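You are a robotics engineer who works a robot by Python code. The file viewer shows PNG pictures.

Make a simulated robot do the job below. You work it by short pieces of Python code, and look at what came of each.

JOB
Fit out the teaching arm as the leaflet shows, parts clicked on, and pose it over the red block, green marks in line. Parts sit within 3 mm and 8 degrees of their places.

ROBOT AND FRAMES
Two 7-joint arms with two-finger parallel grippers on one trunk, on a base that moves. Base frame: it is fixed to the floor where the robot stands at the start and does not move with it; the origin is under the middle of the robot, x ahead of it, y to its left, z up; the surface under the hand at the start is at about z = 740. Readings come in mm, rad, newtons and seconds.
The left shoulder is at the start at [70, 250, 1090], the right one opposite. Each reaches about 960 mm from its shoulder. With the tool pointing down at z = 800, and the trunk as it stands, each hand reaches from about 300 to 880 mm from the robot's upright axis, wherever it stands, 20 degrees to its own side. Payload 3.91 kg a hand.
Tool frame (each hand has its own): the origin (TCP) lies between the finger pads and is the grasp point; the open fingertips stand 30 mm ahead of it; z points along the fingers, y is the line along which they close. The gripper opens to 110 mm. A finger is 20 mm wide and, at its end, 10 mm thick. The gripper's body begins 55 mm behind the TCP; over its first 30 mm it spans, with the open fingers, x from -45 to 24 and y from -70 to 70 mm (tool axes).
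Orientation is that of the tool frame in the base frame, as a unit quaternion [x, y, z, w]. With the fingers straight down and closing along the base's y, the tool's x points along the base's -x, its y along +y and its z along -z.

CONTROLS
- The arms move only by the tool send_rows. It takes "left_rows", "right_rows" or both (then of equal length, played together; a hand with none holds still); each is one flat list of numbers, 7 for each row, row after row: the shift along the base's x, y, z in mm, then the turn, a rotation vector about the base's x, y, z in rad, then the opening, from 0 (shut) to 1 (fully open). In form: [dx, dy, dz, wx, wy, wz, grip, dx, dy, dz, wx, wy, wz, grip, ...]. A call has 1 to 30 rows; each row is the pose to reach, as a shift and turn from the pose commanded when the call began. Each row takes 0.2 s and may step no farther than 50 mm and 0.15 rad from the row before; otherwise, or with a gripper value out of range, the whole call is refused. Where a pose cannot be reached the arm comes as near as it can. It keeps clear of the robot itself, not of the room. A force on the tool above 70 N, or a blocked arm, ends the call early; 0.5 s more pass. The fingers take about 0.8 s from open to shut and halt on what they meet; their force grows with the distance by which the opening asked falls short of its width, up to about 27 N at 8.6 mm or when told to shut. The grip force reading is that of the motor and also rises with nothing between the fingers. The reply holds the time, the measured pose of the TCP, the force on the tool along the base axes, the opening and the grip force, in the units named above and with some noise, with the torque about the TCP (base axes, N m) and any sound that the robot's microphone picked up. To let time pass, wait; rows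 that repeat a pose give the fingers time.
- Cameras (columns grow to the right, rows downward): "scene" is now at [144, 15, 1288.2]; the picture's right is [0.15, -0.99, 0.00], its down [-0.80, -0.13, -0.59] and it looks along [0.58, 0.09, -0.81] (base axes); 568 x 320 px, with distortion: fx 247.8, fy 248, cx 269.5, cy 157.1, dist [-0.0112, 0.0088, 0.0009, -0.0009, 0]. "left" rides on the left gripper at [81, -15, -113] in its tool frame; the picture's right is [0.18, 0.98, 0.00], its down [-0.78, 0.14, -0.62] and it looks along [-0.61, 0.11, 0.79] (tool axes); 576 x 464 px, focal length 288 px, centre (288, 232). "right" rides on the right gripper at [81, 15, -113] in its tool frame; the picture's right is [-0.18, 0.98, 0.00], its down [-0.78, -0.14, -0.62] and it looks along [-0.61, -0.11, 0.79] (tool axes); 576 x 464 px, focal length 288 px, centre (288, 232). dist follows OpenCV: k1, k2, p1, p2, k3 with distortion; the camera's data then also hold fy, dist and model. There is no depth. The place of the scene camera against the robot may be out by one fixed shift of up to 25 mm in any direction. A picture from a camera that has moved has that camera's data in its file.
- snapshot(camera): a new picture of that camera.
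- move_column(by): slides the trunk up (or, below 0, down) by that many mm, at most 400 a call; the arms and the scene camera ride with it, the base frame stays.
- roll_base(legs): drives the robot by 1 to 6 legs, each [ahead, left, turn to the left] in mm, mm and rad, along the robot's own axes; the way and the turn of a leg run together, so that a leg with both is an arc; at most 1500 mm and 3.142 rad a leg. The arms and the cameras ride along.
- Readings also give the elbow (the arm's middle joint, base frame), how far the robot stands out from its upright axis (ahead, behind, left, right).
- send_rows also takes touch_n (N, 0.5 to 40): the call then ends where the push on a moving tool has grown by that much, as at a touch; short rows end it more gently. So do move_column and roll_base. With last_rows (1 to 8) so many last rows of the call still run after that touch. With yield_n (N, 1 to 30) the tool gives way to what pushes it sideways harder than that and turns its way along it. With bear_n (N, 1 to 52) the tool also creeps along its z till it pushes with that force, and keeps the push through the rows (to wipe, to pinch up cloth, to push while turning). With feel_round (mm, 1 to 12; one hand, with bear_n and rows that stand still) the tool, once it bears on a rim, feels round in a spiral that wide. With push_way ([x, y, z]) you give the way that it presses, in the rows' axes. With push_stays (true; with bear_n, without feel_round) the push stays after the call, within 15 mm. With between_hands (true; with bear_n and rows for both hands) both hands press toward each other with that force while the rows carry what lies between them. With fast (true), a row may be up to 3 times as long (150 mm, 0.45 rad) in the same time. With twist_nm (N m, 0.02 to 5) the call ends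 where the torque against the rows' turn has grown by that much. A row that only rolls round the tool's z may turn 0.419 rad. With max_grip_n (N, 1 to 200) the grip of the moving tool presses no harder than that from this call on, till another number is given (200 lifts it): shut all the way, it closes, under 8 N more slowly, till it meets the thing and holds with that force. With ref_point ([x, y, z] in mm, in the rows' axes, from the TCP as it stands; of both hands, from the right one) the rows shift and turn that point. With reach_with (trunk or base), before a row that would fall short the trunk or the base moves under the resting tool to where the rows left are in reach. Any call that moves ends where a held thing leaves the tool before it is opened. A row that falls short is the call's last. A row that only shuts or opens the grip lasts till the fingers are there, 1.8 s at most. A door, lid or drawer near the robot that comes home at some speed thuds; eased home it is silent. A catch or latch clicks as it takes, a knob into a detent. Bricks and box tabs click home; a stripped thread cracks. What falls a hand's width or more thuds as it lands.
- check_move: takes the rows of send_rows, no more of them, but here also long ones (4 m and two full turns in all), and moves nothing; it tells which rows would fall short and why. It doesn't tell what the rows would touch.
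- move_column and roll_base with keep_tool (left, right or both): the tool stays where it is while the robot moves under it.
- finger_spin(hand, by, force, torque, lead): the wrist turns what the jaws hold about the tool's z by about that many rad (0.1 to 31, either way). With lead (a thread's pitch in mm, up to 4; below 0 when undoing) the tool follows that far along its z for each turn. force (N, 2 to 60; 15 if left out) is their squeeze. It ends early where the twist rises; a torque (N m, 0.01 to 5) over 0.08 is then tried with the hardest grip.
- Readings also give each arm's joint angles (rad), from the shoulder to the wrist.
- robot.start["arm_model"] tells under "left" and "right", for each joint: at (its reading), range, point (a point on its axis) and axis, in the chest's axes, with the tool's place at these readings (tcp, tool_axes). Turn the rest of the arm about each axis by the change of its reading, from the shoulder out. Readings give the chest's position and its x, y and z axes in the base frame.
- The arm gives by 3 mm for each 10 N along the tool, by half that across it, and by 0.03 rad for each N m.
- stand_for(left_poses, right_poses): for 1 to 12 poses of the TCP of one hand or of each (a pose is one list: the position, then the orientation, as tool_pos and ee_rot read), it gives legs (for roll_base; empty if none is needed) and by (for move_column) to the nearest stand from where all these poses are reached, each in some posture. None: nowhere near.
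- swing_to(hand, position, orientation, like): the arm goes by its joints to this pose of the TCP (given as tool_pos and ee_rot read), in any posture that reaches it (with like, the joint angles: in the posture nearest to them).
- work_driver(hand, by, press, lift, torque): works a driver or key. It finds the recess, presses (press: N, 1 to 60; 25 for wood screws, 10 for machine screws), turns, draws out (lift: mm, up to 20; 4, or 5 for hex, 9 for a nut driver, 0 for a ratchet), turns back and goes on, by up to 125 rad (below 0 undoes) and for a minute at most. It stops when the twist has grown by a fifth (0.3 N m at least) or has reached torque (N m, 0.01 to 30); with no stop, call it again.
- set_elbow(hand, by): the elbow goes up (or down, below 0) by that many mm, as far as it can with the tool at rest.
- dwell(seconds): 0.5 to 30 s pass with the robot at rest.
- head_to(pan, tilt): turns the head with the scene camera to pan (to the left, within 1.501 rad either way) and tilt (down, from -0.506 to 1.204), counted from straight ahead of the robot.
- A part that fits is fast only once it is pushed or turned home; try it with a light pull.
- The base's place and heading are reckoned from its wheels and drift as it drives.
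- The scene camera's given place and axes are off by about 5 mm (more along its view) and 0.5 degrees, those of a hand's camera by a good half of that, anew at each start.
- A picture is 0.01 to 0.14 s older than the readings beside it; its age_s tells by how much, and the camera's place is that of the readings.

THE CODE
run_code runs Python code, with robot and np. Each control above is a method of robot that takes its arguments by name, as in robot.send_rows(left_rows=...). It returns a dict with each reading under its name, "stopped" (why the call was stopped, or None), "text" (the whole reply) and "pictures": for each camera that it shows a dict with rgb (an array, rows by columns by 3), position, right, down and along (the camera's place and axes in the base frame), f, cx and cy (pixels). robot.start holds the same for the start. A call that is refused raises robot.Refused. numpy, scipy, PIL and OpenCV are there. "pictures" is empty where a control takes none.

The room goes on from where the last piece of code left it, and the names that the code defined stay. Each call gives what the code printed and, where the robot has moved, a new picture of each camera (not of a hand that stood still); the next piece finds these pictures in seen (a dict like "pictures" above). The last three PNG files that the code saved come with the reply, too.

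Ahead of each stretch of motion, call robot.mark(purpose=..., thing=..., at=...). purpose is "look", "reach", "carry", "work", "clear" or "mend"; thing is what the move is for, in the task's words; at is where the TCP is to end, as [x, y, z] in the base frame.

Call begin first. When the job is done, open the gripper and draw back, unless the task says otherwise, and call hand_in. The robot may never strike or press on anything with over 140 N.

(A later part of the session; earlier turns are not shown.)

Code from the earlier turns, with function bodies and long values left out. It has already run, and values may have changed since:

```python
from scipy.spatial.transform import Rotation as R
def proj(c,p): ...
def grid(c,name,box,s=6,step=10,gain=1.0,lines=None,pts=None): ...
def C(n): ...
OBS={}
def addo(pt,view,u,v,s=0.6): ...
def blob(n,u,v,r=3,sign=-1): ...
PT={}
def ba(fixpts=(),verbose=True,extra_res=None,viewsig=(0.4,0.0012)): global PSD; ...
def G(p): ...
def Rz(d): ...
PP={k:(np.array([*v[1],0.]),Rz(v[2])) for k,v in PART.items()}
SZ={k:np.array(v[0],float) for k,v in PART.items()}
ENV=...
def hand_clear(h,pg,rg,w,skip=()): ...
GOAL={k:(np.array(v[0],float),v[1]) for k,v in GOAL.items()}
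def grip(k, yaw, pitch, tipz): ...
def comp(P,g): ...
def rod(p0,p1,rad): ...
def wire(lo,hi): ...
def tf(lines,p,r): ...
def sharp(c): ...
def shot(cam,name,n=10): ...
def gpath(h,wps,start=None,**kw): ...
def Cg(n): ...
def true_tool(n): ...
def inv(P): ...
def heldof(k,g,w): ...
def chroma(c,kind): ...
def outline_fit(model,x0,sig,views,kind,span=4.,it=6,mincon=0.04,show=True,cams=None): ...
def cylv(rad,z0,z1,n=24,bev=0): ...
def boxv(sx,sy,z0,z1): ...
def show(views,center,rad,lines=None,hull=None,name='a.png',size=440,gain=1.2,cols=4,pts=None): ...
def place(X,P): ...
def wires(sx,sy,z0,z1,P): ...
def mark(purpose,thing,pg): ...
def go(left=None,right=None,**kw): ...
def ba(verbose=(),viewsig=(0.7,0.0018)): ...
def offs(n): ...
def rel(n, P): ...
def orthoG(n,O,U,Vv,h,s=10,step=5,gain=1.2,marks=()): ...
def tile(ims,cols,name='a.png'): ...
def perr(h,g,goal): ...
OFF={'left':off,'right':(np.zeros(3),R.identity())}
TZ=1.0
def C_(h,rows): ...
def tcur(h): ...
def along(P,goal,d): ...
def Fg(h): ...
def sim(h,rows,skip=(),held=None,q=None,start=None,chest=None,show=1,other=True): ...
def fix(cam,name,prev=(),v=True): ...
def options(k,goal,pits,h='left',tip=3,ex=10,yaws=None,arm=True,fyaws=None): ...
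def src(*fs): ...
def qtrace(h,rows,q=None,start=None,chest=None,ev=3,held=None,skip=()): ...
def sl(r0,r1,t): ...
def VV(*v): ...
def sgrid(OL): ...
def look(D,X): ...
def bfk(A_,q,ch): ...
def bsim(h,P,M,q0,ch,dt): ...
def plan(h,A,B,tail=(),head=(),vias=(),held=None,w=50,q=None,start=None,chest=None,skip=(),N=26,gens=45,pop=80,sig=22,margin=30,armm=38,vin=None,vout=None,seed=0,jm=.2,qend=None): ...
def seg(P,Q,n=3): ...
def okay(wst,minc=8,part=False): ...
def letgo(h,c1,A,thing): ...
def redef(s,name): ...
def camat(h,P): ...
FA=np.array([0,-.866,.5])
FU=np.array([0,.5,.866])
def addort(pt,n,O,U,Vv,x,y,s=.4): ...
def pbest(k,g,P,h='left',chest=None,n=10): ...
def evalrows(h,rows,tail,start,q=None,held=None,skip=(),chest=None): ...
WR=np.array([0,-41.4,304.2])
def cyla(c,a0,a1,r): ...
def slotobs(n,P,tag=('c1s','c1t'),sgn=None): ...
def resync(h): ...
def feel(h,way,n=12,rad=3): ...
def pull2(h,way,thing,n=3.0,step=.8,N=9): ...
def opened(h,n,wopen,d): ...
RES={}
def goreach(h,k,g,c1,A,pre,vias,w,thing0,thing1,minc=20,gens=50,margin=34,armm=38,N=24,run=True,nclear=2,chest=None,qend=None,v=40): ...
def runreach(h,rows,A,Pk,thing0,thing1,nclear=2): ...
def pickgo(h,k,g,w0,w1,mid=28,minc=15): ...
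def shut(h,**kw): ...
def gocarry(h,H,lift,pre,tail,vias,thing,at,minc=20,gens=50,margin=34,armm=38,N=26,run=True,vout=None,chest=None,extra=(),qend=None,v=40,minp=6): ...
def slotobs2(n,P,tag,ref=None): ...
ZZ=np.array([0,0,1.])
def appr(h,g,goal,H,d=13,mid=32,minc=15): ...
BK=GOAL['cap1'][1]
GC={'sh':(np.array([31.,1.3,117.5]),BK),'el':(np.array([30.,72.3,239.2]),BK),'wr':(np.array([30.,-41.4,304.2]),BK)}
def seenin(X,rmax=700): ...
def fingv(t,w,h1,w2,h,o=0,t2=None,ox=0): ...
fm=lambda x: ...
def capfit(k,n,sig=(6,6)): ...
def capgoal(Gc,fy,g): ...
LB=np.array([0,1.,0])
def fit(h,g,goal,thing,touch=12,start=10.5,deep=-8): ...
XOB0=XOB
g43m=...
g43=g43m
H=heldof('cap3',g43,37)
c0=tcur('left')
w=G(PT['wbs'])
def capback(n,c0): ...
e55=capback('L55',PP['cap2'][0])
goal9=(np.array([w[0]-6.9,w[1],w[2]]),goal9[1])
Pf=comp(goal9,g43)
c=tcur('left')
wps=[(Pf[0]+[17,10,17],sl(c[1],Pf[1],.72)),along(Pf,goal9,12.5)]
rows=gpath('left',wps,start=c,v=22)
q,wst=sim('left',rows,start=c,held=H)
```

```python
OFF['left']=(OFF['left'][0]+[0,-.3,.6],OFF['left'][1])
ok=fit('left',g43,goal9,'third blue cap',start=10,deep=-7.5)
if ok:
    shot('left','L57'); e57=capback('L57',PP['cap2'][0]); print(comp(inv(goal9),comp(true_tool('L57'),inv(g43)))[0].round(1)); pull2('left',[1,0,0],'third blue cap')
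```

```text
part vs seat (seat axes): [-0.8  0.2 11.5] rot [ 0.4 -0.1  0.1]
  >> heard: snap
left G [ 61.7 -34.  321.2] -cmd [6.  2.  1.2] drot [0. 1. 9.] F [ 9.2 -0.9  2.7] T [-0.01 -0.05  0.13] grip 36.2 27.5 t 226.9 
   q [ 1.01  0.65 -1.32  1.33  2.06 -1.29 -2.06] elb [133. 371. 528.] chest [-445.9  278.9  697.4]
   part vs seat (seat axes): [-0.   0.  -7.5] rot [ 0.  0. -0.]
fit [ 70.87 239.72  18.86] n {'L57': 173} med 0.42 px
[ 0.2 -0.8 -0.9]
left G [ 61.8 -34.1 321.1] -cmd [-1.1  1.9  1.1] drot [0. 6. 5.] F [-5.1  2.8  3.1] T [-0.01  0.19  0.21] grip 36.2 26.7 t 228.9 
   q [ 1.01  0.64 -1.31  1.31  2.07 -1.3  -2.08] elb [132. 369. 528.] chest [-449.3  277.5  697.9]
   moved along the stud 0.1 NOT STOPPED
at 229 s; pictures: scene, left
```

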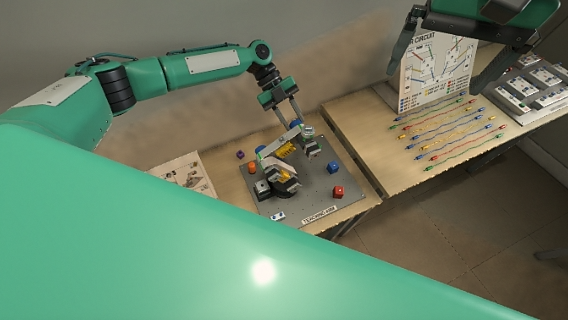

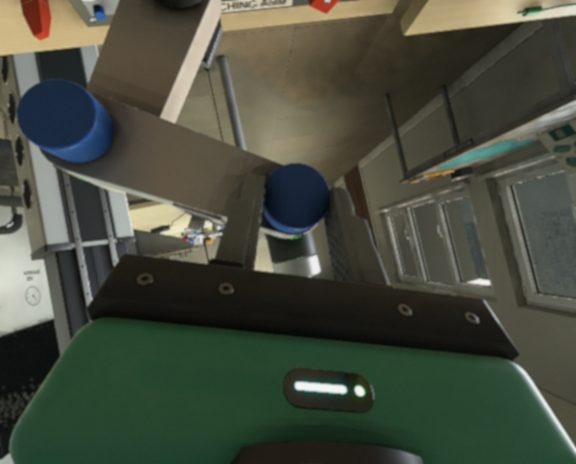

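```python
PP['cap3']=(goal9[0]+[-.9,0,0],goal9[1]); ENV['fore'][4]=cyla(WR,26,30,13)
AA=np.array([1.,0,0]); Op=np.array([14.3,15.3,271.8])+FU*22.5
print(Op,seenin(Op,330)); print(PP['purple'][0],np.degrees(PP['purple'][1].as_rotvec()),seenin(PP['purple'][0]+[0,0,12],300))
show(['L30','L40','L41','L42','L50','L55'],Op+FU*4,24,lines=tf(wire((-4,-4,0),(4,4,8)),Op,R.from_matrix(np.array([AA,-FA,FU]).T)),size=400,cols=3)
show([n for n,d in seenin(PP['purple'][0]+[0,0,12],300)][:6],PP['purple'][0]+[0,0,12],28,lines=wires(22,22,0,25,PP['purple']),size=400,cols=3,name='b.png')
```

```text
[ 14.3    26.55  291.285] [('R0', 106), ('R2', 303), ('R3', 325), ('L3', 299), ('L30', 219), ('L31', 191), ('L32', 184), ('L35', 263), ('L36', 256), ('L37', 253), ('L40', 196), ('L42', 151), ('L50', 243), ('L51', 202), ('L52', 190), ('L55', 235), ('L56', 195), ('L57', 182)]
[194.688 107.125   1.   ] [ 0.  0. 17.] [('L6', 242), ('L7', 227), ('L8', 228), ('L9', 208), ('L10', 217)]
at 229 s; pictures: a.png, b.png
```

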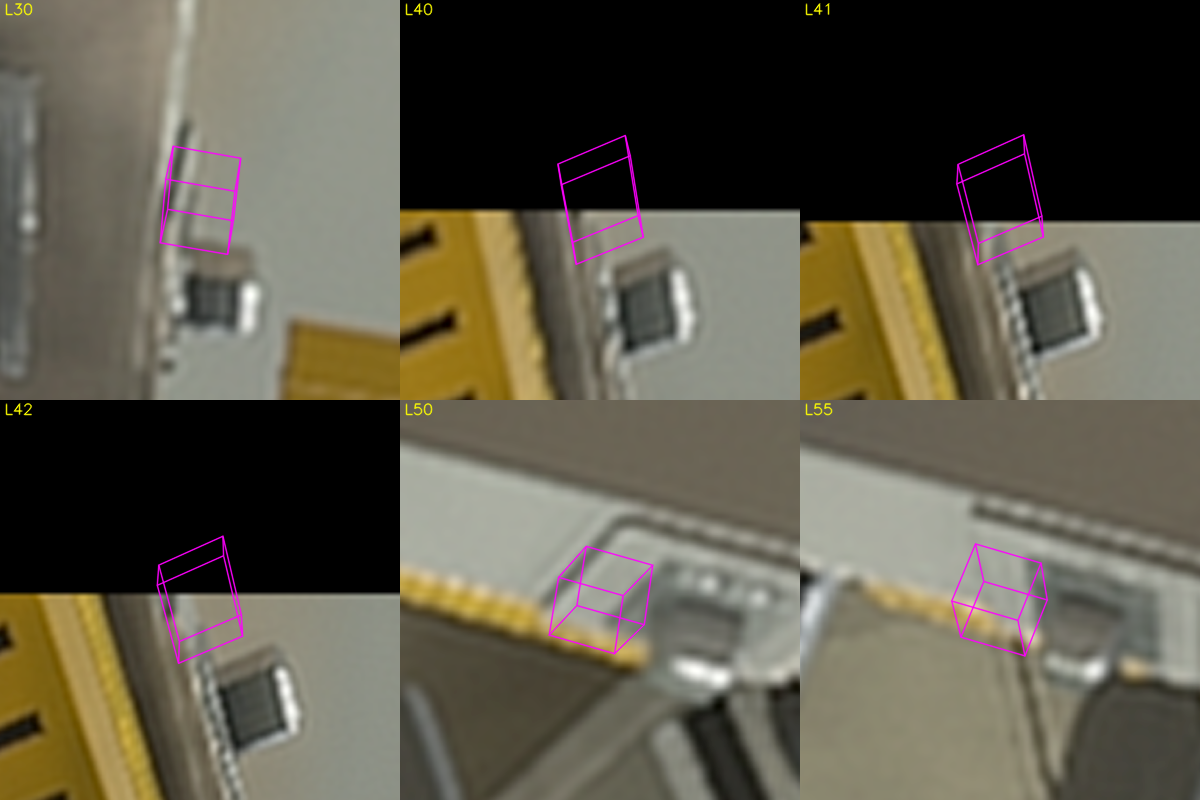

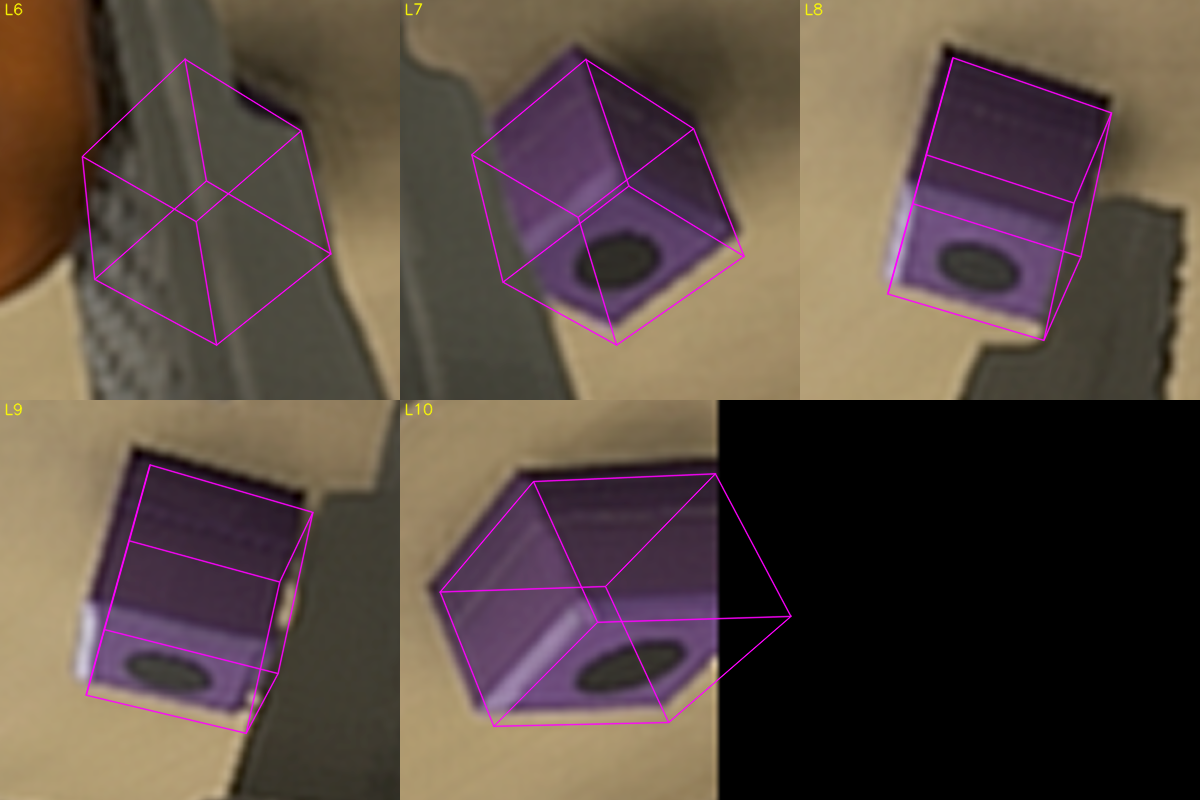

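```python
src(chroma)
pm=lambda x:place(np.vstack([boxv(x[3],x[4],0,x[5]-2),boxv(x[3]-4,x[4]-4,0,x[5])]),(np.array([x[0],x[1],TZ+x[6]]),Rz(x[2])))
vs=['L7','L8','L9','L10','L34']
xp=outline_fit(pm,[194,107,17,22,22,24,-1],[4,4,6,2,2,3,2],vs,'purple')
show(vs,[*xp[:2],12],26,hull=[pm(xp)],size=300,cols=5,name='b.png')
RP=R.from_matrix(np.array([AA,-FA,FU]).T); Op=np.array([14.3,19.4,304.7])-FU*8
show(['L30','L40','L41','L42','L50','L55'],Op+FU*4,20,lines=tf(wire((-5,-5,0),(5,5,8)),Op,RP),size=400,cols=3)
```

```text
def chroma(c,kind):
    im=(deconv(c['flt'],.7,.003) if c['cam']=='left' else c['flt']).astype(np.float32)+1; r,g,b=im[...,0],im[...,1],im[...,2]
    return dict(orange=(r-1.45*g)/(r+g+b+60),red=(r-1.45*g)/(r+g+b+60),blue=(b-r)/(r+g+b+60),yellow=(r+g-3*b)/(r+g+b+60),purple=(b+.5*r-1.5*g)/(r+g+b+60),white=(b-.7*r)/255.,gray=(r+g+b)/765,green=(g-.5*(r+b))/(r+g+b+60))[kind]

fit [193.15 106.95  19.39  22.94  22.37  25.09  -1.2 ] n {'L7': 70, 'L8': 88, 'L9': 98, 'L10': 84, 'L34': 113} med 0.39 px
at 229 s; pictures: b.png, a.png
```

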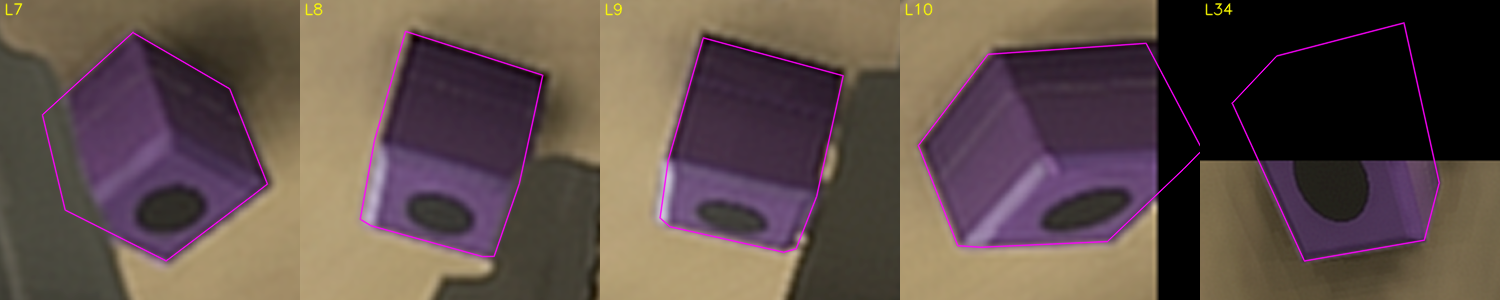

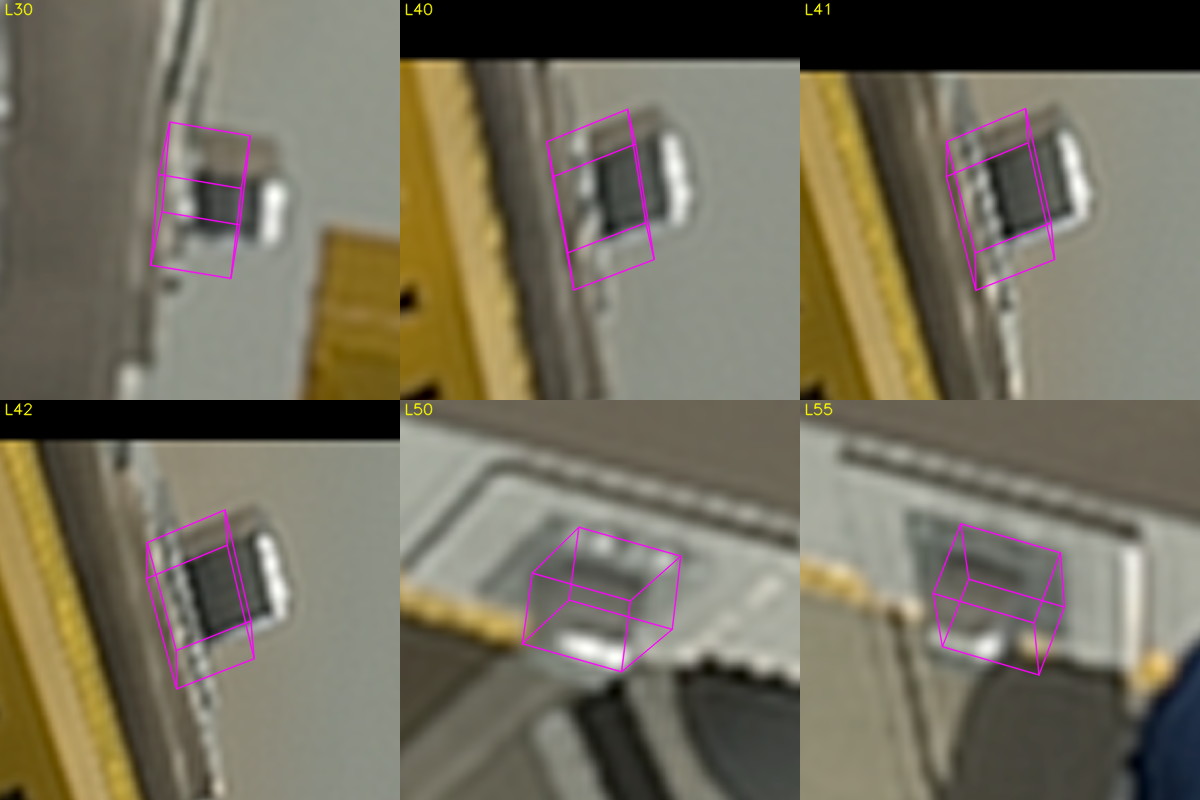

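```python
PP['purple']=(np.array([*xp[:2],TZ]),Rz(xp[2])); SZ['purple']=np.array([22.,22,24])
TOPP=np.array([14.3,22.4,307.3]); GOAL['purple']=(TOPP-FU*6.5,RP)
ENV['studs']=[rod(TOPP-FU*8,TOPP-FU*3,5),('cyl',np.array([-19.5,-42,358]),np.array([14.,6]),np.eye(3))]
options('purple',GOAL['purple'],[-30,-20,-10,0,10,20,30],tip=4)
for y in(-90,0,90,180):
    for p in(-15,10): print('pick',y,p,pbest('purple',grip('purple',y,p,4),PP['purple']),'| fit',pbest('purple',grip('purple',y,p,4),GOAL['purple']))
```

```text
== purple               -30         -20         -10           0          10          20          30
pick   -90      .        8wall/17   14wall/29   22wall/41   26wall/49   31wall/25   35beac/12   [-0.3  0.9  0. ]
pick     0      .           .        7wall/7    28wall/41   31cap1/62    8cap1/28    5cap1/0    [-0.9 -0.3  0. ]
pick    90  34beac/12   34beac/26   32wall/49   24wall/41   16wall/29   10wall/17    5wall/-99  [ 0.3 -0.9  0. ]
pick   180      .       14beac/28   13wall/62       .           .           .           .       [0.9 0.3 0. ]
fit    -90  30stud/83   41stud/82   53stud/92   64stud/83   78stud/77   84uppe/76   73uppe/81   [-0.   0.9 -0.5]
fit      0  80stud/113  74stud/115  68stud/97   61stud/83   57stud/71   52stud/65   48stud/65   [-1.  0.  0.]
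fit     90  62uppe/81   74uppe/76   85wris/77   73wris/83   63stud/92   52stud/82   40stud/83   [-0.  -0.9  0.5]
fit    180  48stud/65   52stud/65   56stud/71   60stud/83   68stud/97   74stud/115  80stud/113  [ 1. -0.  0.]
pick -90 -15 x[-0.3  0.9  0.3] z[-0.1  0.2 -1. ] s 23 [ 0.8  0.4 -1.3  0.7  1.1 -1.3 -0.1] | fit x[-0.   1.  -0.3] z[-0.  -0.3 -1. ] s 93 [ 0.9  0.8 -1.3  2.   1.  -1.4  0.4]
pick -90 10 x[-0.3  0.9 -0.2] z[ 0.1 -0.2 -1. ] s 53 [ 1.1  0.6 -2.2  1.1  1.5 -0.4  0.3] | fit x[-0.   0.8 -0.6] z[ 0.  -0.6 -0.8] s 77 [ 0.7  1.  -1.3  2.1  0.7 -0.8  0.4]
pick 0 -15 x[-0.9 -0.3  0.3] z[-0.2 -0.1 -1. ] s -9 [ 0.7  0.5 -1.3  0.8  1.5 -1.   1.2] | fit x[-1.   0.1  0.2] z[-0.3 -0.5 -0.8] s 93 [ 0.8  0.9 -1.3  2.   1.3 -0.9  1.6]
pick 0 10 x[-0.9 -0.3 -0.2] z[ 0.2  0.1 -1. ] s 62 [ 1.1  0.5 -2.2  1.   1.3 -0.7  2. ] | fit x[-1.  -0.1 -0.2] z[ 0.2 -0.5 -0.9] s 71 [ 0.8  0.9 -1.3  2.2  0.6 -1.2  2.1]
pick 90 -15 x[ 0.3 -0.9  0.3] z[ 0.1 -0.2 -1. ] s 41 [ 1.1  0.6 -2.2  1.1  1.3 -0.3 -2.7] | fit x[-0.  -0.7  0.7] z[ 0.  -0.7 -0.7] s 76 [ 0.7  1.  -1.3  2.1  0.6 -0.7 -2.7]
pick 90 10 x[ 0.3 -0.9 -0.2] z[-0.1  0.2 -1. ] s 29 [ 0.7  0.5 -1.3  0.8  1.1 -1.2  3.1] | fit x[-0.  -0.9  0.3] z[ 0.  -0.3 -0.9] s 92 [ 0.9  0.8 -1.3  2.1  0.9 -1.3 -2.8]
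pick 180 -15 x[0.9 0.3 0.3] z[ 0.2  0.1 -1. ] s 45 [ 1.   0.5 -2.   1.1  1.  -0.8 -1. ] | fit x[1.  0.1 0.2] z[ 0.3 -0.5 -0.8] s 67 [ 0.7  0.8 -1.3  2.2  0.5 -1.3 -1. ]
pick 180 10 x[ 0.9  0.3 -0.2] z[-0.2 -0.1 -1. ] s  7 [ 0.7  0.6 -1.3  0.8  1.3 -1.  -1.8] | fit x[ 1.  -0.1 -0.2] z[-0.2 -0.5 -0.9] s 95 [ 0.8  0.9 -1.3  2.   1.1 -0.9 -1.4]
at 229 s; pictures: none, as the robot has not moved
```

```python
XOB=XOB0
c=tcur('left'); c1=(true_tool('L57')[0],c[1],52/110); A=(c1[0]+[24,10,42],R.from_rotvec([0,-.2,0])*c[1],52/110)
g5=grip('purple',-90,12,4); Pk=comp(PP['purple'],g5); pre=(Pk[0]+[-6,4,65],Pk[1]); print((Pk[1]*A[1].inv()).magnitude(),proj(camat('left',pre),PP['purple'][0]+[0,0,12]))
rows,q=goreach('left','purple',g5,c1,A,pre,VV(((130,30,310),sl(A[1],Pk[1],.35)),((175,90,200),sl(A[1],Pk[1],.8))),40,'third blue cap','purple sensor',run=False,margin=40,armm=42,gens=70,N=28)
sim('left',rows[:3],start=c1)
qtrace('left',rows+gpath('left',[(*Pk,.35)],start=rows[-1],v=22),ev=3,skip=('purple',));
```

```text
2.089137402358006 [301.817 144.522]
  plan: len 8142 hand 38 arm 198 joint 0 dq 2494 min hand 28 arm 36 own 263 joint 0.34 [ 1.07  0.61 -2.16  1.1   1.41 -0.41  0.3 ]
20 rows body 33.1 wall @0 | fing 20.4 cap3 @0 | arm 34.8 wall @0 | own 239  @0 | joint 0.38 3 @18 | ik -0.0  @0 
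   q [ 1.19  0.72 -2.17  1.34  1.26 -0.5   0.46] elbow [153. 386. 574.]
5 rows body 27.6 wall @4 | fing 4.0 table @4 | arm 44.6 leaflet @4 | own 230  @4 | joint 0.4 3 @0 | ik -0.1  @3 
   q [ 1.04  0.62 -2.1   1.1   1.38 -0.44  0.29] elbow [129. 363. 520.]
[[60.0, -34.0, 321.0], [84.0, -24.0, 363.0], [88.0, -12.0, 350.0], [95.0, 5.0, 324.0], [101.0, 21.0, 290.0], [113.0, 34.0, 252.0], [133.0, 46.0, 216.0], [152.0, 62.0, 182.0], [162.0, 79.0, 151.0], [170.0, 96.0, 124.0], [183.0, 112.0, 105.0]]
3 rows body 30.9 wall @1 | fing 4.3 fore @0 | arm 31.9 wall @1 | own 231  @0 | joint 0.7 6 @0 | ik -0.0  @0 
   q [ 1.11  0.72 -1.35  1.44  1.93 -1.28 -1.98] elbow [149. 383. 563.]
0 [ 84. -24. 363.] [-0.6 -0.2 -0.8] [ 1.11  0.72 -1.35  1.44  1.93 -1.28 -1.98] [149. 383. 563.] (31.9, 'wall') (30.9, 'wall')
3 [ 92.  -3. 339.] [-0.5 -0.5 -0.7] [ 0.98  0.85 -1.3   1.57  1.95 -0.97 -1.77] [142. 448. 548.] (40.0, 'wall') (37.7, 'wall')
6 [101.  21. 290.] [-0.4 -0.7 -0.6] [ 0.8   0.92 -1.26  1.58  2.06 -0.71 -1.67] [123. 492. 523.] (43.4, 'wall') (41.0, 'wall')
9 [122.  40. 233.] [-0.3 -0.8 -0.6] [ 0.7   0.93 -1.27  1.52  2.14 -0.52 -1.49] [110. 507. 506.] (49.2, 'wall') (42.9, 'cap2')
12 [152.  62. 182.] [-0.1 -0.7 -0.7] [ 0.77  0.93 -1.47  1.46  2.05 -0.32 -1.06] [118. 500. 517.] (53.2, 'wall') (42.3, 'cap2')
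15 [166.  87. 137.] [-0.1 -0.5 -0.9] [ 1.11  0.84 -1.99  1.41  1.7  -0.29 -0.27] [150. 437. 567.] (51.9, 'leaflet') (46.1, 'wall')
18 [183. 112. 105.] [ 0.  -0.2 -1. ] [ 1.2   0.73 -2.17  1.35  1.31 -0.47  0.39] [154. 388. 577.] (53.6, 'wall') (36.0, 'wall')
21 [188. 113.  74.] [ 0.1 -0.2 -1. ] [ 1.13  0.69 -2.13  1.25  1.29 -0.48  0.4 ] [144. 378. 551.] (59.9, 'wall') (31.1, 'wall')
24 [192. 111.  36.] [ 0.1 -0.2 -1. ] [ 1.04  0.62 -2.09  1.1   1.38 -0.44  0.29] [129. 364. 520.] (44.5, 'leaflet') (27.6, 'wall')
at 229 s; pictures: none, as the robot has not moved
```

```python
runreach('left',rows,A,Pk,'third blue cap','purple sensor')
fix('left','L58')
pm2=lambda x:pm(np.r_[x[:3],22.3,22.3,25,-1])
x=outline_fit(pm2,xp[:3],[4,4,5],['L58'],'purple'); show(['L58'],[*x[:2],12],26,hull=[pm2(x)],lines=wires(18.3,18.3,22.99,23,(np.array([*x[:2],TZ+1]),Rz(x[2]))),size=600,name='b.png',gain=1.5)
```

```text
left G [ 71.9 -32.4 339.6] -cmd [-2.2 -0.2 -2.8] drot [5. 3. 5.] F [-0.1  0.3  0.8] T [ 0.03 -0.02  0.  ] grip 52.4 0.1 t 229.8 
   q [ 1.06  0.67 -1.34  1.37  2.04 -1.3  -2.04] elb [141. 374. 544.] chest [-447.7  278.7  697.4]
left G [187.  114.6 100.7] -cmd [-0.7  1.  -1. ] drot [2. 4. 6.] F [ 0.3  0.1 -0.1] T [-0.01 -0.01  0.01] grip 39.6 0.0 t 234.2 
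   q [ 1.16  0.74 -2.1   1.35  1.24 -0.52  0.44] elb [154. 398. 567.] chest [-447.   277.8  700.6]
[(13, array([-0.1, -0.5])), 0] kept 13 rms 0.15 L58 true [188.6 114.4 100.8] true-cmd [ 0.9  0.8 -0.9] [-1.  5.  5.] true-reading [ 1.6 -0.2  0. ] [-3.  0. -0.]
fit [193.93 107.35  16.84] n {'L58': 98} med 0.54 px
at 234 s; pictures: scene, left, b.png
```

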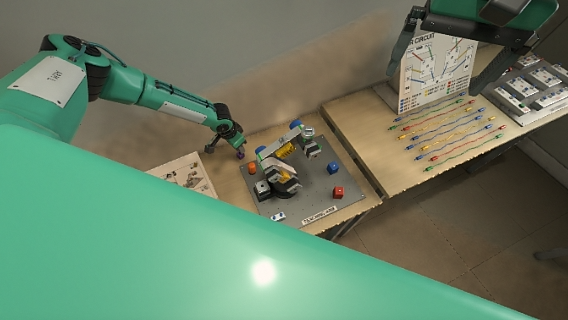

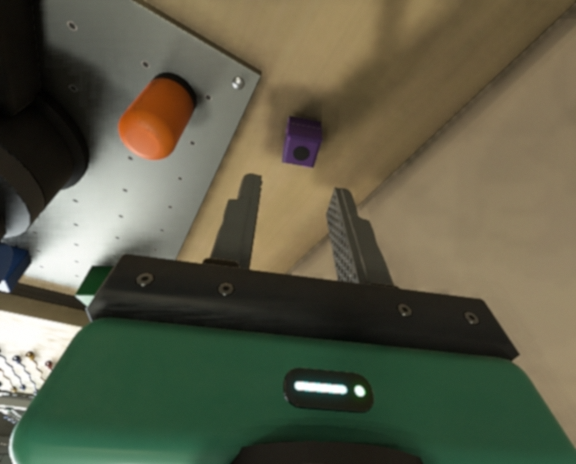

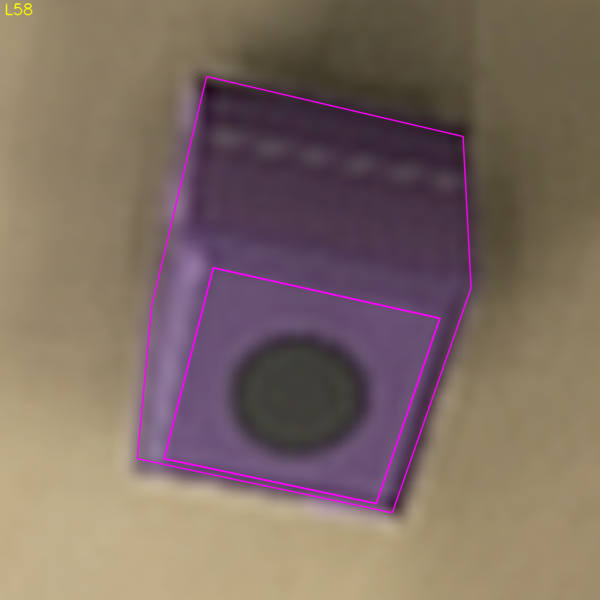

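```python
Xd=np.array([193.6,107.2,24.5])
for n in('L7','L8','L9','L10','L58'):
    c=Cg(n); u,v=proj(c,Xd); sc=c['f']/((Xd-c['position'])@c['along']); u,v=blob(n,u,v,6.5*sc,-1); u,v=blob(n,u,v,6.5*sc,-1); addo('pdot',n,u,v,.6)
ba(); Xd=G(PT['pdot']); print(Xd.round(1),PSD['pdot'].round(1),[(proj(C(n),PT['pdot'])-o[:2]).round(1) for n,o in OBS['pdot'].items()]); OFF['left']=offs('L58')
PP['purple']=(np.array([Xd[0],Xd[1],TZ]),Rz(18))
if pickgo('left','purple',g5,36,33):
    shut('left'); fix('left','L59',prev=('L58',))
    c=Cg('L59'); u,v=proj(c,Xd); sc=c['f']/((Xd-c['position'])@c['along']); u,v=blob('L59',u,v,6.5*sc,-1); u,v=blob('L59',u,v,6.5*sc,-1)
    def rayz(c,u,v,z): 
        d=c['along']+c['right']*(u-c['cx'])/c['f']+c['down']*(v-c['cy'])/c['f']; return c['position']+d*(z-c['position'][2])/d[2]
    X2=rayz(c,u,v,Xd[2]); P=(np.array([X2[0],X2[1],TZ]),PP['purple'][1]); g5m=rel('L59',P); print(X2.round(1),g5m[0].round(1),g5[0].round(1),np.degrees((g5m[1]*g5[1].inv()).as_rotvec()).round(1))
    show(['L59'],[*P[0][:2],12],22,hull=[pm2(np.r_[P[0][:2],18])],lines=wires(18.3,18.3,23.4,23.5,P),size=600,name='a.png',gain=1.5)
```

```text
[194.2 107.2  24.8] [0.7 0.7 0.6] [array([0.3, 0. ]), array([ 0.1, -0.1]), array([0.2, 0.1]), array([-0.3,  0.1]), array([-0.2, -0. ])]
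L58 true [188.6 114.4 100.7] true-cmd [ 0.8  0.8 -1. ] [-1.  5.  5.] true-reading [ 1.5 -0.2  0. ] [-3.  0. -0.]
5 rows body 26.8 wall @4 | fing 4.0 table @4 | arm 44.9 leaflet @4 | own 229  @4 | joint 0.46 3 @0 | ik -0.1  @3 
   q [ 1.02  0.63 -2.07  1.09  1.38 -0.45  0.24] elbow [129. 366. 518.]
left G [192.1 109.5  37.2] -cmd [-0.  -1.  -0.2] drot [-3.  5.  3.] F [-0.5  0.3  0.4] T [ 0.02 -0.    0.01] grip 32.8 0.0 t 236.1 
   q [ 1.03  0.64 -2.07  1.12  1.35 -0.45  0.27] elb [129. 372. 518.] chest [-447.   277.9  700.3]
left G [192.4 110.7  37.9] -cmd [0.3 0.2 0.5] drot [-2.  6.  2.] F [ 0.4 -1.   1.1] T [0.04 0.   0.03] grip 23.2 26.9 t 236.7 
   q [ 1.03  0.63 -2.07  1.12  1.35 -0.45  0.26] elb [126. 371. 523.] chest [-447.1  277.9  700.3]
[(3, array([-0.8, -0.4])), 0, 3] kept 6 rms 0.25 L59 true [192.  111.1  37.1] true-cmd [-0.1  0.5 -0.3] [-1.  8.  5.] true-reading [-0.4  0.4 -0.8] [1. 1. 3.]
[190.  108.4  24.8] [ 2.7  1.9 36.1] [-0.   4.3 35.4] [ 0.   0.2 -0. ]
at 237 s; pictures: scene, left, a.png
```

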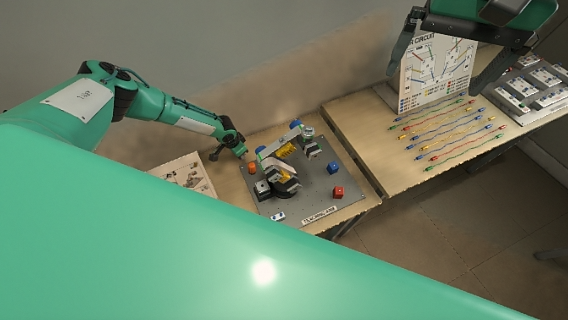

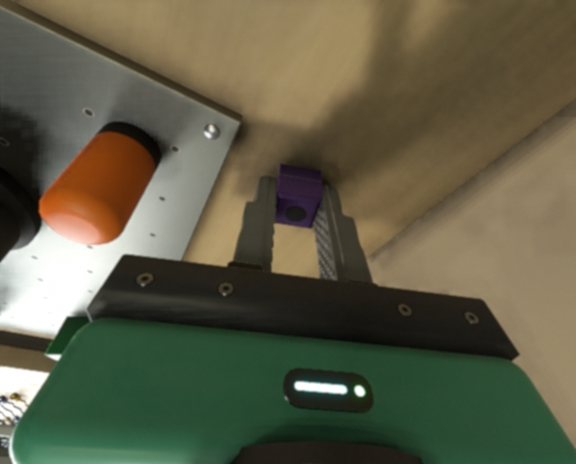

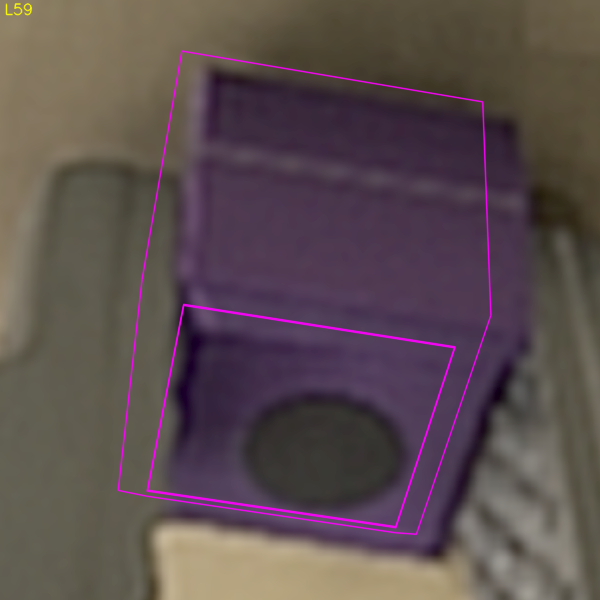

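```python
def unshow(n,center,rad,size,x,y):
    c=Cg(n) if isinstance(n,str) else n; q=proj(c,center); sc=c['f']/((np.array(center)-c['position'])@c['along']); h=max(int(rad*sc),8); s=size/(2*h); return q[0]+(x-size/2)/s,q[1]+(y-size/2)/s
u,v=unshow('L59',[*P[0][:2],12],22,600,324,450)
X2=rayz(Cg('L59'),u,v,Xd[2]); P=(np.array([X2[0],X2[1],TZ]),PP['purple'][1]); g5m=rel('L59',P); print(X2.round(1),g5m[0].round(1),g5[0].round(1),inv(g5m)[0].round(1))
show(['L59'],[*P[0][:2],12],22,hull=[pm(np.r_[P[0][:2],18,24,24,25.5,-1.5])],lines=wires(20,20,23.7,23.8,P),size=600,name='a.png',gain=1.5)
g5=g5m; H=heldof('purple',g5,24); c0=tcur('left'); goal10=(TOPP-FU*6.5,RP); Pf=comp(goal10,g5)
for off in([60*FU,55*FU+[-20,0,0],55*FU+[25,0,0],65*FU-10*FA]):
    c=camat('left',(Pf[0]+off,Pf[1])); print(np.round(off),proj(c,TOPP).round(),proj(c,[-19,-42,360]).round(),proj(c,PP['cover2'][0]).round(),hand_clear('left',Pf[0]+off,Pf[1],24,('purple',)))
print(hand_clear('left',*Pf,36,('purple',)))
```

```text
[192.9 107.3  24.8] [ 0.2  3.9 36.1] [-0.   4.3 35.4] [ 3.7 -0.1 36.1]
[ 0. 30. 52.] [298. 135.] [242. 219.] [280.  94.] ((136.0, 'studs'), (61.8, 'studs'))
[-20.  28.  48.] [325. 144.] [264. 226.] [306. 102.] ((131.2, 'studs'), (56.2, 'studs'))
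[25. 28. 48.] [262. 133.] [212. 219.] [246.  90.] ((131.3, 'studs'), (56.3, 'studs'))
[ 0. 41. 51.] [295. 143.] [242. 222.] [279. 104.] ((144.1, 'studs'), (68.1, 'studs'))
((81.3, 'wrist'), (12.4, 'fore'))
at 237 s; pictures: a.png
```

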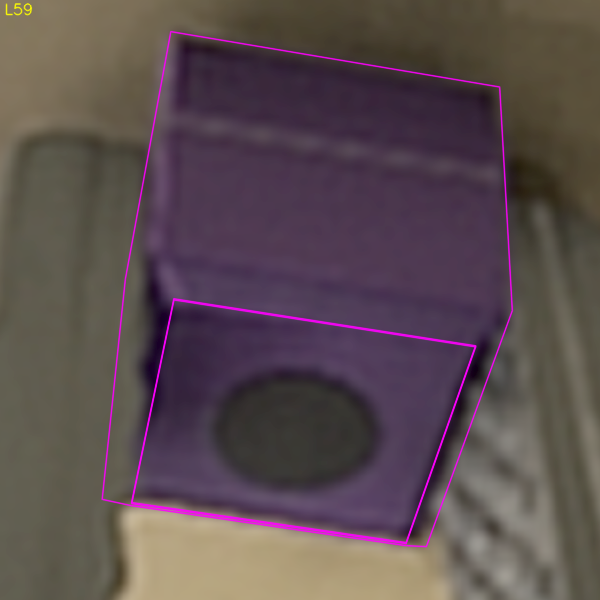

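```python
SZ['purple']=np.array([24.,24,24]); pre=(Pf[0]+56*FU+[26,0,0],Pf[1])
rows,ok=gocarry('left',H,[-4,0,45],pre,seg(pre,Pf),VV(((160,110,220),sl(c0[1],pre[1],.4)),((110,80,360),sl(c0[1],pre[1],.8))),'purple sensor',Pf[0],margin=38,armm=42,gens=50,minc=25)
if ok:
    fix('left','L60',prev=('L55',)); grid(sharp(Cg('L60')),'a.png',(0,0,576,464),2,50,pts=[TOPP,[-19,-42,360]])
    tile([orthoG('L60',TOPP-FU*d,AA,-FA,18,s=12,marks=m) for d,m in((8,[(16,16)]),(0,[(6,6)]))],2,'b.png')
```

```text
plan: len 4942 hand 22 arm 120 joint 0 dq 388 min hand 33 arm 40 own 275 joint 0.36 [ 1.21  0.98 -1.84  2.13  0.51 -0.62  0.85]
12 rows body 27.9 wall @0 | fing 14.0 table @0 | arm 49.0 leaflet @0 | own 232  @0 | joint 0.31 4 @11 | ik -0.1  @0 | part 9.4 table @0 
   q [ 1.35  1.11 -1.89  2.2   0.7  -0.59  0.7 ] elbow [156. 522. 653.]
5 rows body 81.3 wrist @4 | fing 7.5 studs @4 | arm 63.8 wall @2 | own 261  @4 | joint 0.31 4 @0 | ik -0.1  @3 | part -1.5 studs @4 
   q [ 1.21  0.98 -1.84  2.13  0.51 -0.62  0.85] elbow [159. 480. 610.]
[[191.0, 111.0, 56.0], [179.0, 93.0, 123.0], [153.0, 74.0, 188.0], [121.0, 72.0, 253.0], [81.0, 68.0, 314.0], [48.0, 68.0, 369.0]]
left G [ 40.5  68.1 379.4] -cmd [-0.1  0.1 -0.3] drot [-1.  5.  5.] F [ 0.5 -0.   0.5] T [-0.01 -0.01 -0.01] grip 23.2 26.9 t 240.2 
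   q [ 1.4   1.11 -1.92  2.22  0.69 -0.59  0.73] elb [156. 523. 657.] chest [-446.8  278.9  696.3]
[(3, array([ 0.1, -0.9])), 0, 0] kept 3 rms 0.23 L60 true [ 40.4  69.9 378.4] true-cmd [-0.2  1.9 -1.4] [-0.  4.  3.] true-reading [-0.1  1.8 -1.1] [ 0. -1. -2.]
at 240 s; pictures: scene, left, a.png, b.png
```

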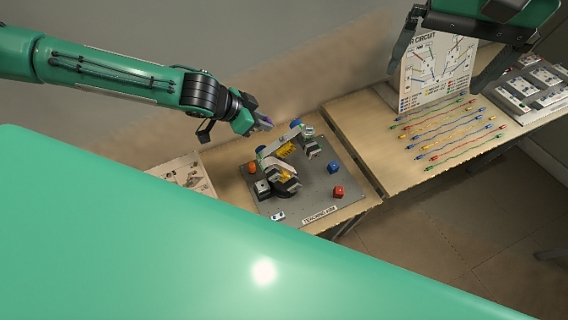

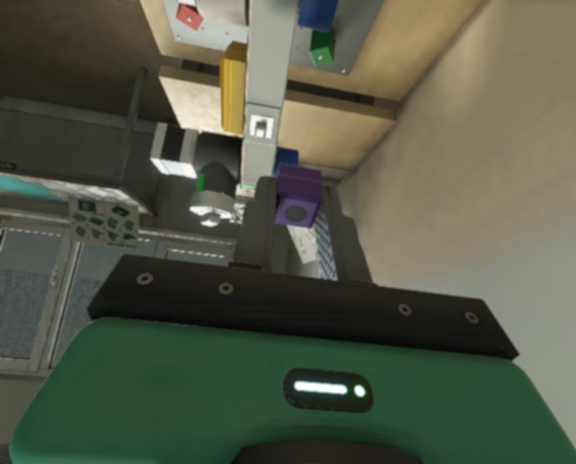

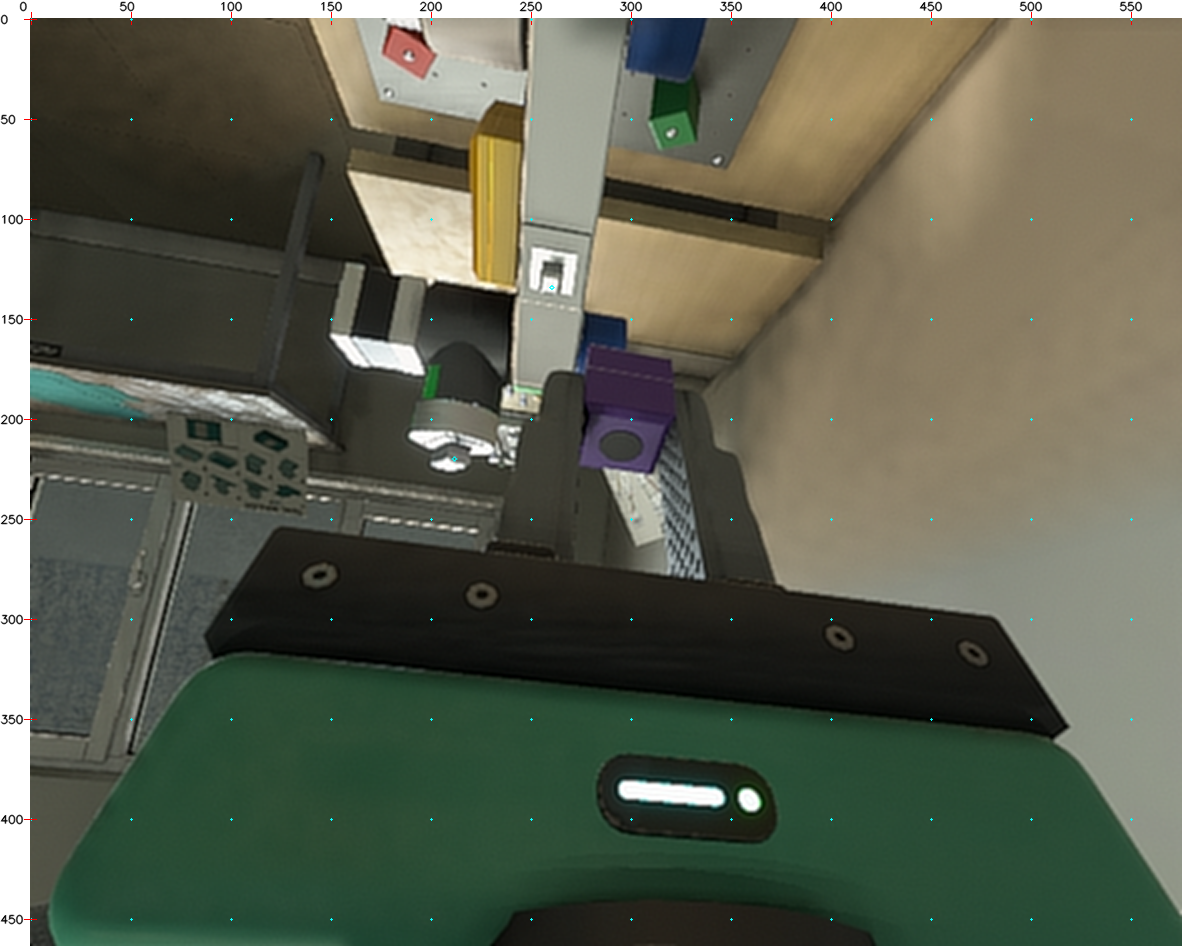

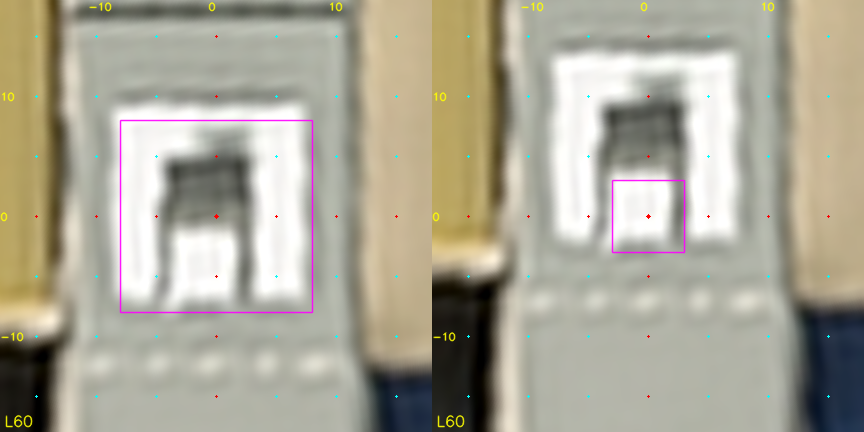

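```python
TOPP2=TOPP+AA*(-.6)-FA*1.0
show(['L30','L40','L41','L42','L50','L55'],TOPP2-FU*4,14,lines=tf(wire((-4,-4,0),(4,4,8)),TOPP2-FU*8,RP)+tf(wire((-8,-8,0),(8,8,0.01)),TOPP2-FU*8,RP),size=400,cols=3,name='b.png')
```

```text
at 240 s; pictures: b.png
```

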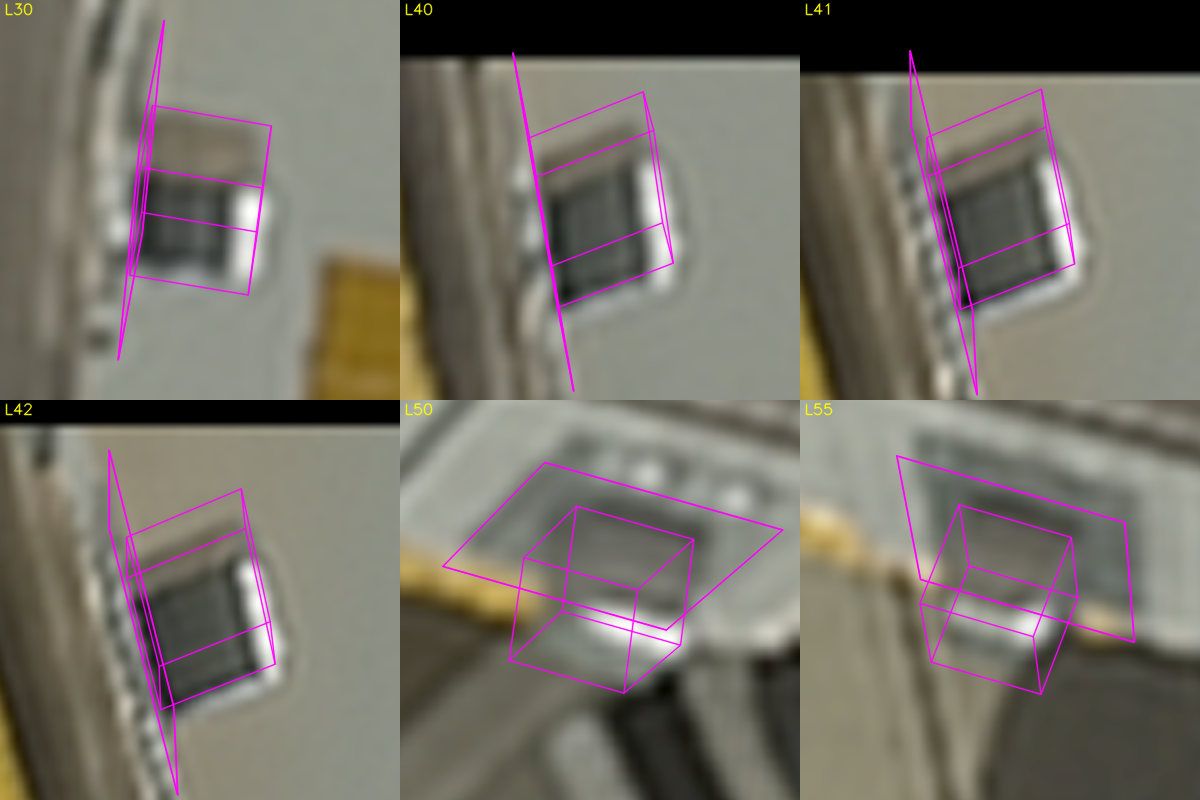

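```python
TOPP3=TOPP2-.8*FU+.55*FA; goal10=(TOPP3-FU*6.7,RP); Pf=comp(goal10,g5)
if appr('left',g5,goal10,H,d=13,minc=20):
    fix('left','L61',prev=('L60',)); perr('left',g5,goal10)
    tile([orthoG(n,TOPP3-FU*8.7-FA*10,AA,-FA,28,s=10,marks=[(22,12)]) for n in('L60','L61')],2,'b.png')
```

```text
4 rows body 92.0 studs @3 | fing 15.8 studs @3 | arm 61.6 wall @3 | own 263  @3 | joint 0.3 4 @0 | ik -0.1  @0 | part 8.5 studs @3 
   q [ 1.26  1.   -1.88  2.16  0.52 -0.62  0.86] elbow [161. 485. 621.]
left G [ 14.5  47.3 340.3] -cmd [ 0.4  2.2 -2.2] drot [ 4.  1. -1.] F [ 0.1 -0.9 -0.7] T [ 0.   -0.01  0.01] grip 23.2 27.4 t 241.5 
   q [ 1.26  1.   -1.87  2.17  0.52 -0.63  0.85] elb [157. 488. 619.] chest [-446.9  278.7  696.3]
[0, 0, 0] kept 0 rms -1.00 L61 true [ 15.4  48.9 341.9] true-cmd [ 1.2  3.8 -0.6] [3. 3. 1.] true-reading [0.8 1.6 1.5] [-1.  2.  2.]
   part vs seat (seat axes): [ 1.4  1.4 14.6] rot [ 0.2  0.  -0.1]
at 241 s; pictures: scene, left, b.png
```

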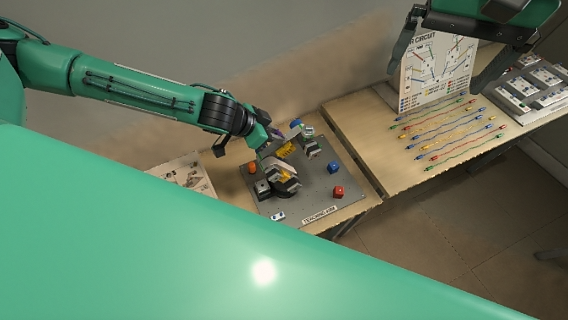

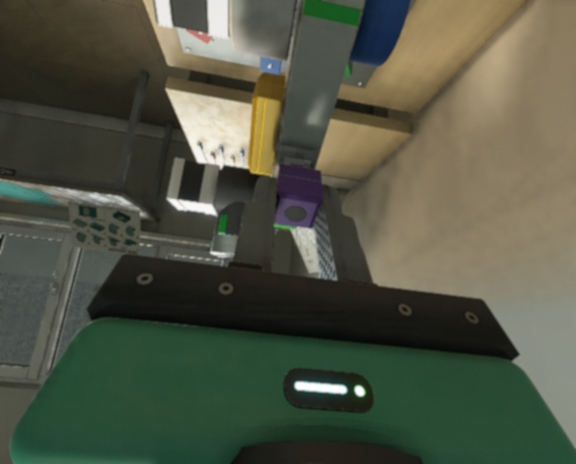

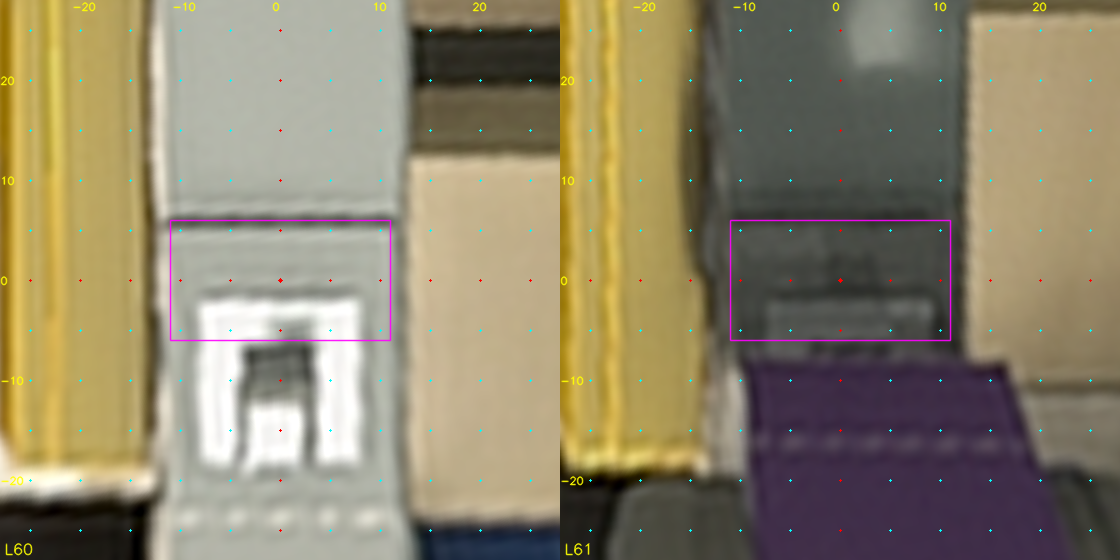

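```python
OFF['left']=(OFF['left'][0]+[-.9,0,0],OFF['left'][1])
ok=fit('left',g5,goal10,'purple sensor',touch=11,start=10,deep=-5)
shot('left','L62'); print(comp(inv(goal10),comp(true_tool('L62'),inv(g5)))[0].round(1))
tile([orthoG(n,TOPP3-FU*8.7-FA*10,AA,-FA,56,s=5,marks=[(22,12)]) for n in('L61','L62')],2,'b.png')
```

```text
part vs seat (seat axes): [ 0.5  1.4 14.6] rot [ 0.2  0.  -0.1]
  >> heard: snap
  >> stopped in row 7 (left hand): the force on the tool changed by as much as was asked; the commanded pose now lies on the row's line, as far along as the tool got
left G [ 13.7  39.6 331.2] -cmd [ 0.1  1.9 -1.1] drot [11. -3.  5.] F [ 0.6  3.9 -0.3] T [ 0.13 -0.06 -0.02] grip 23.2 26.5 t 243.5 
   q [ 1.23  0.97 -1.86  2.14  0.51 -0.64  0.86] elb [158. 476. 614.] chest [-447.5  279.5  696.2]
   part vs seat (seat axes): [ 0.  -0.   2.1] rot [ 0. -0.  0.]
[ 0.7 -0.2  1.1]
at 244 s; pictures: scene, left, b.png
```

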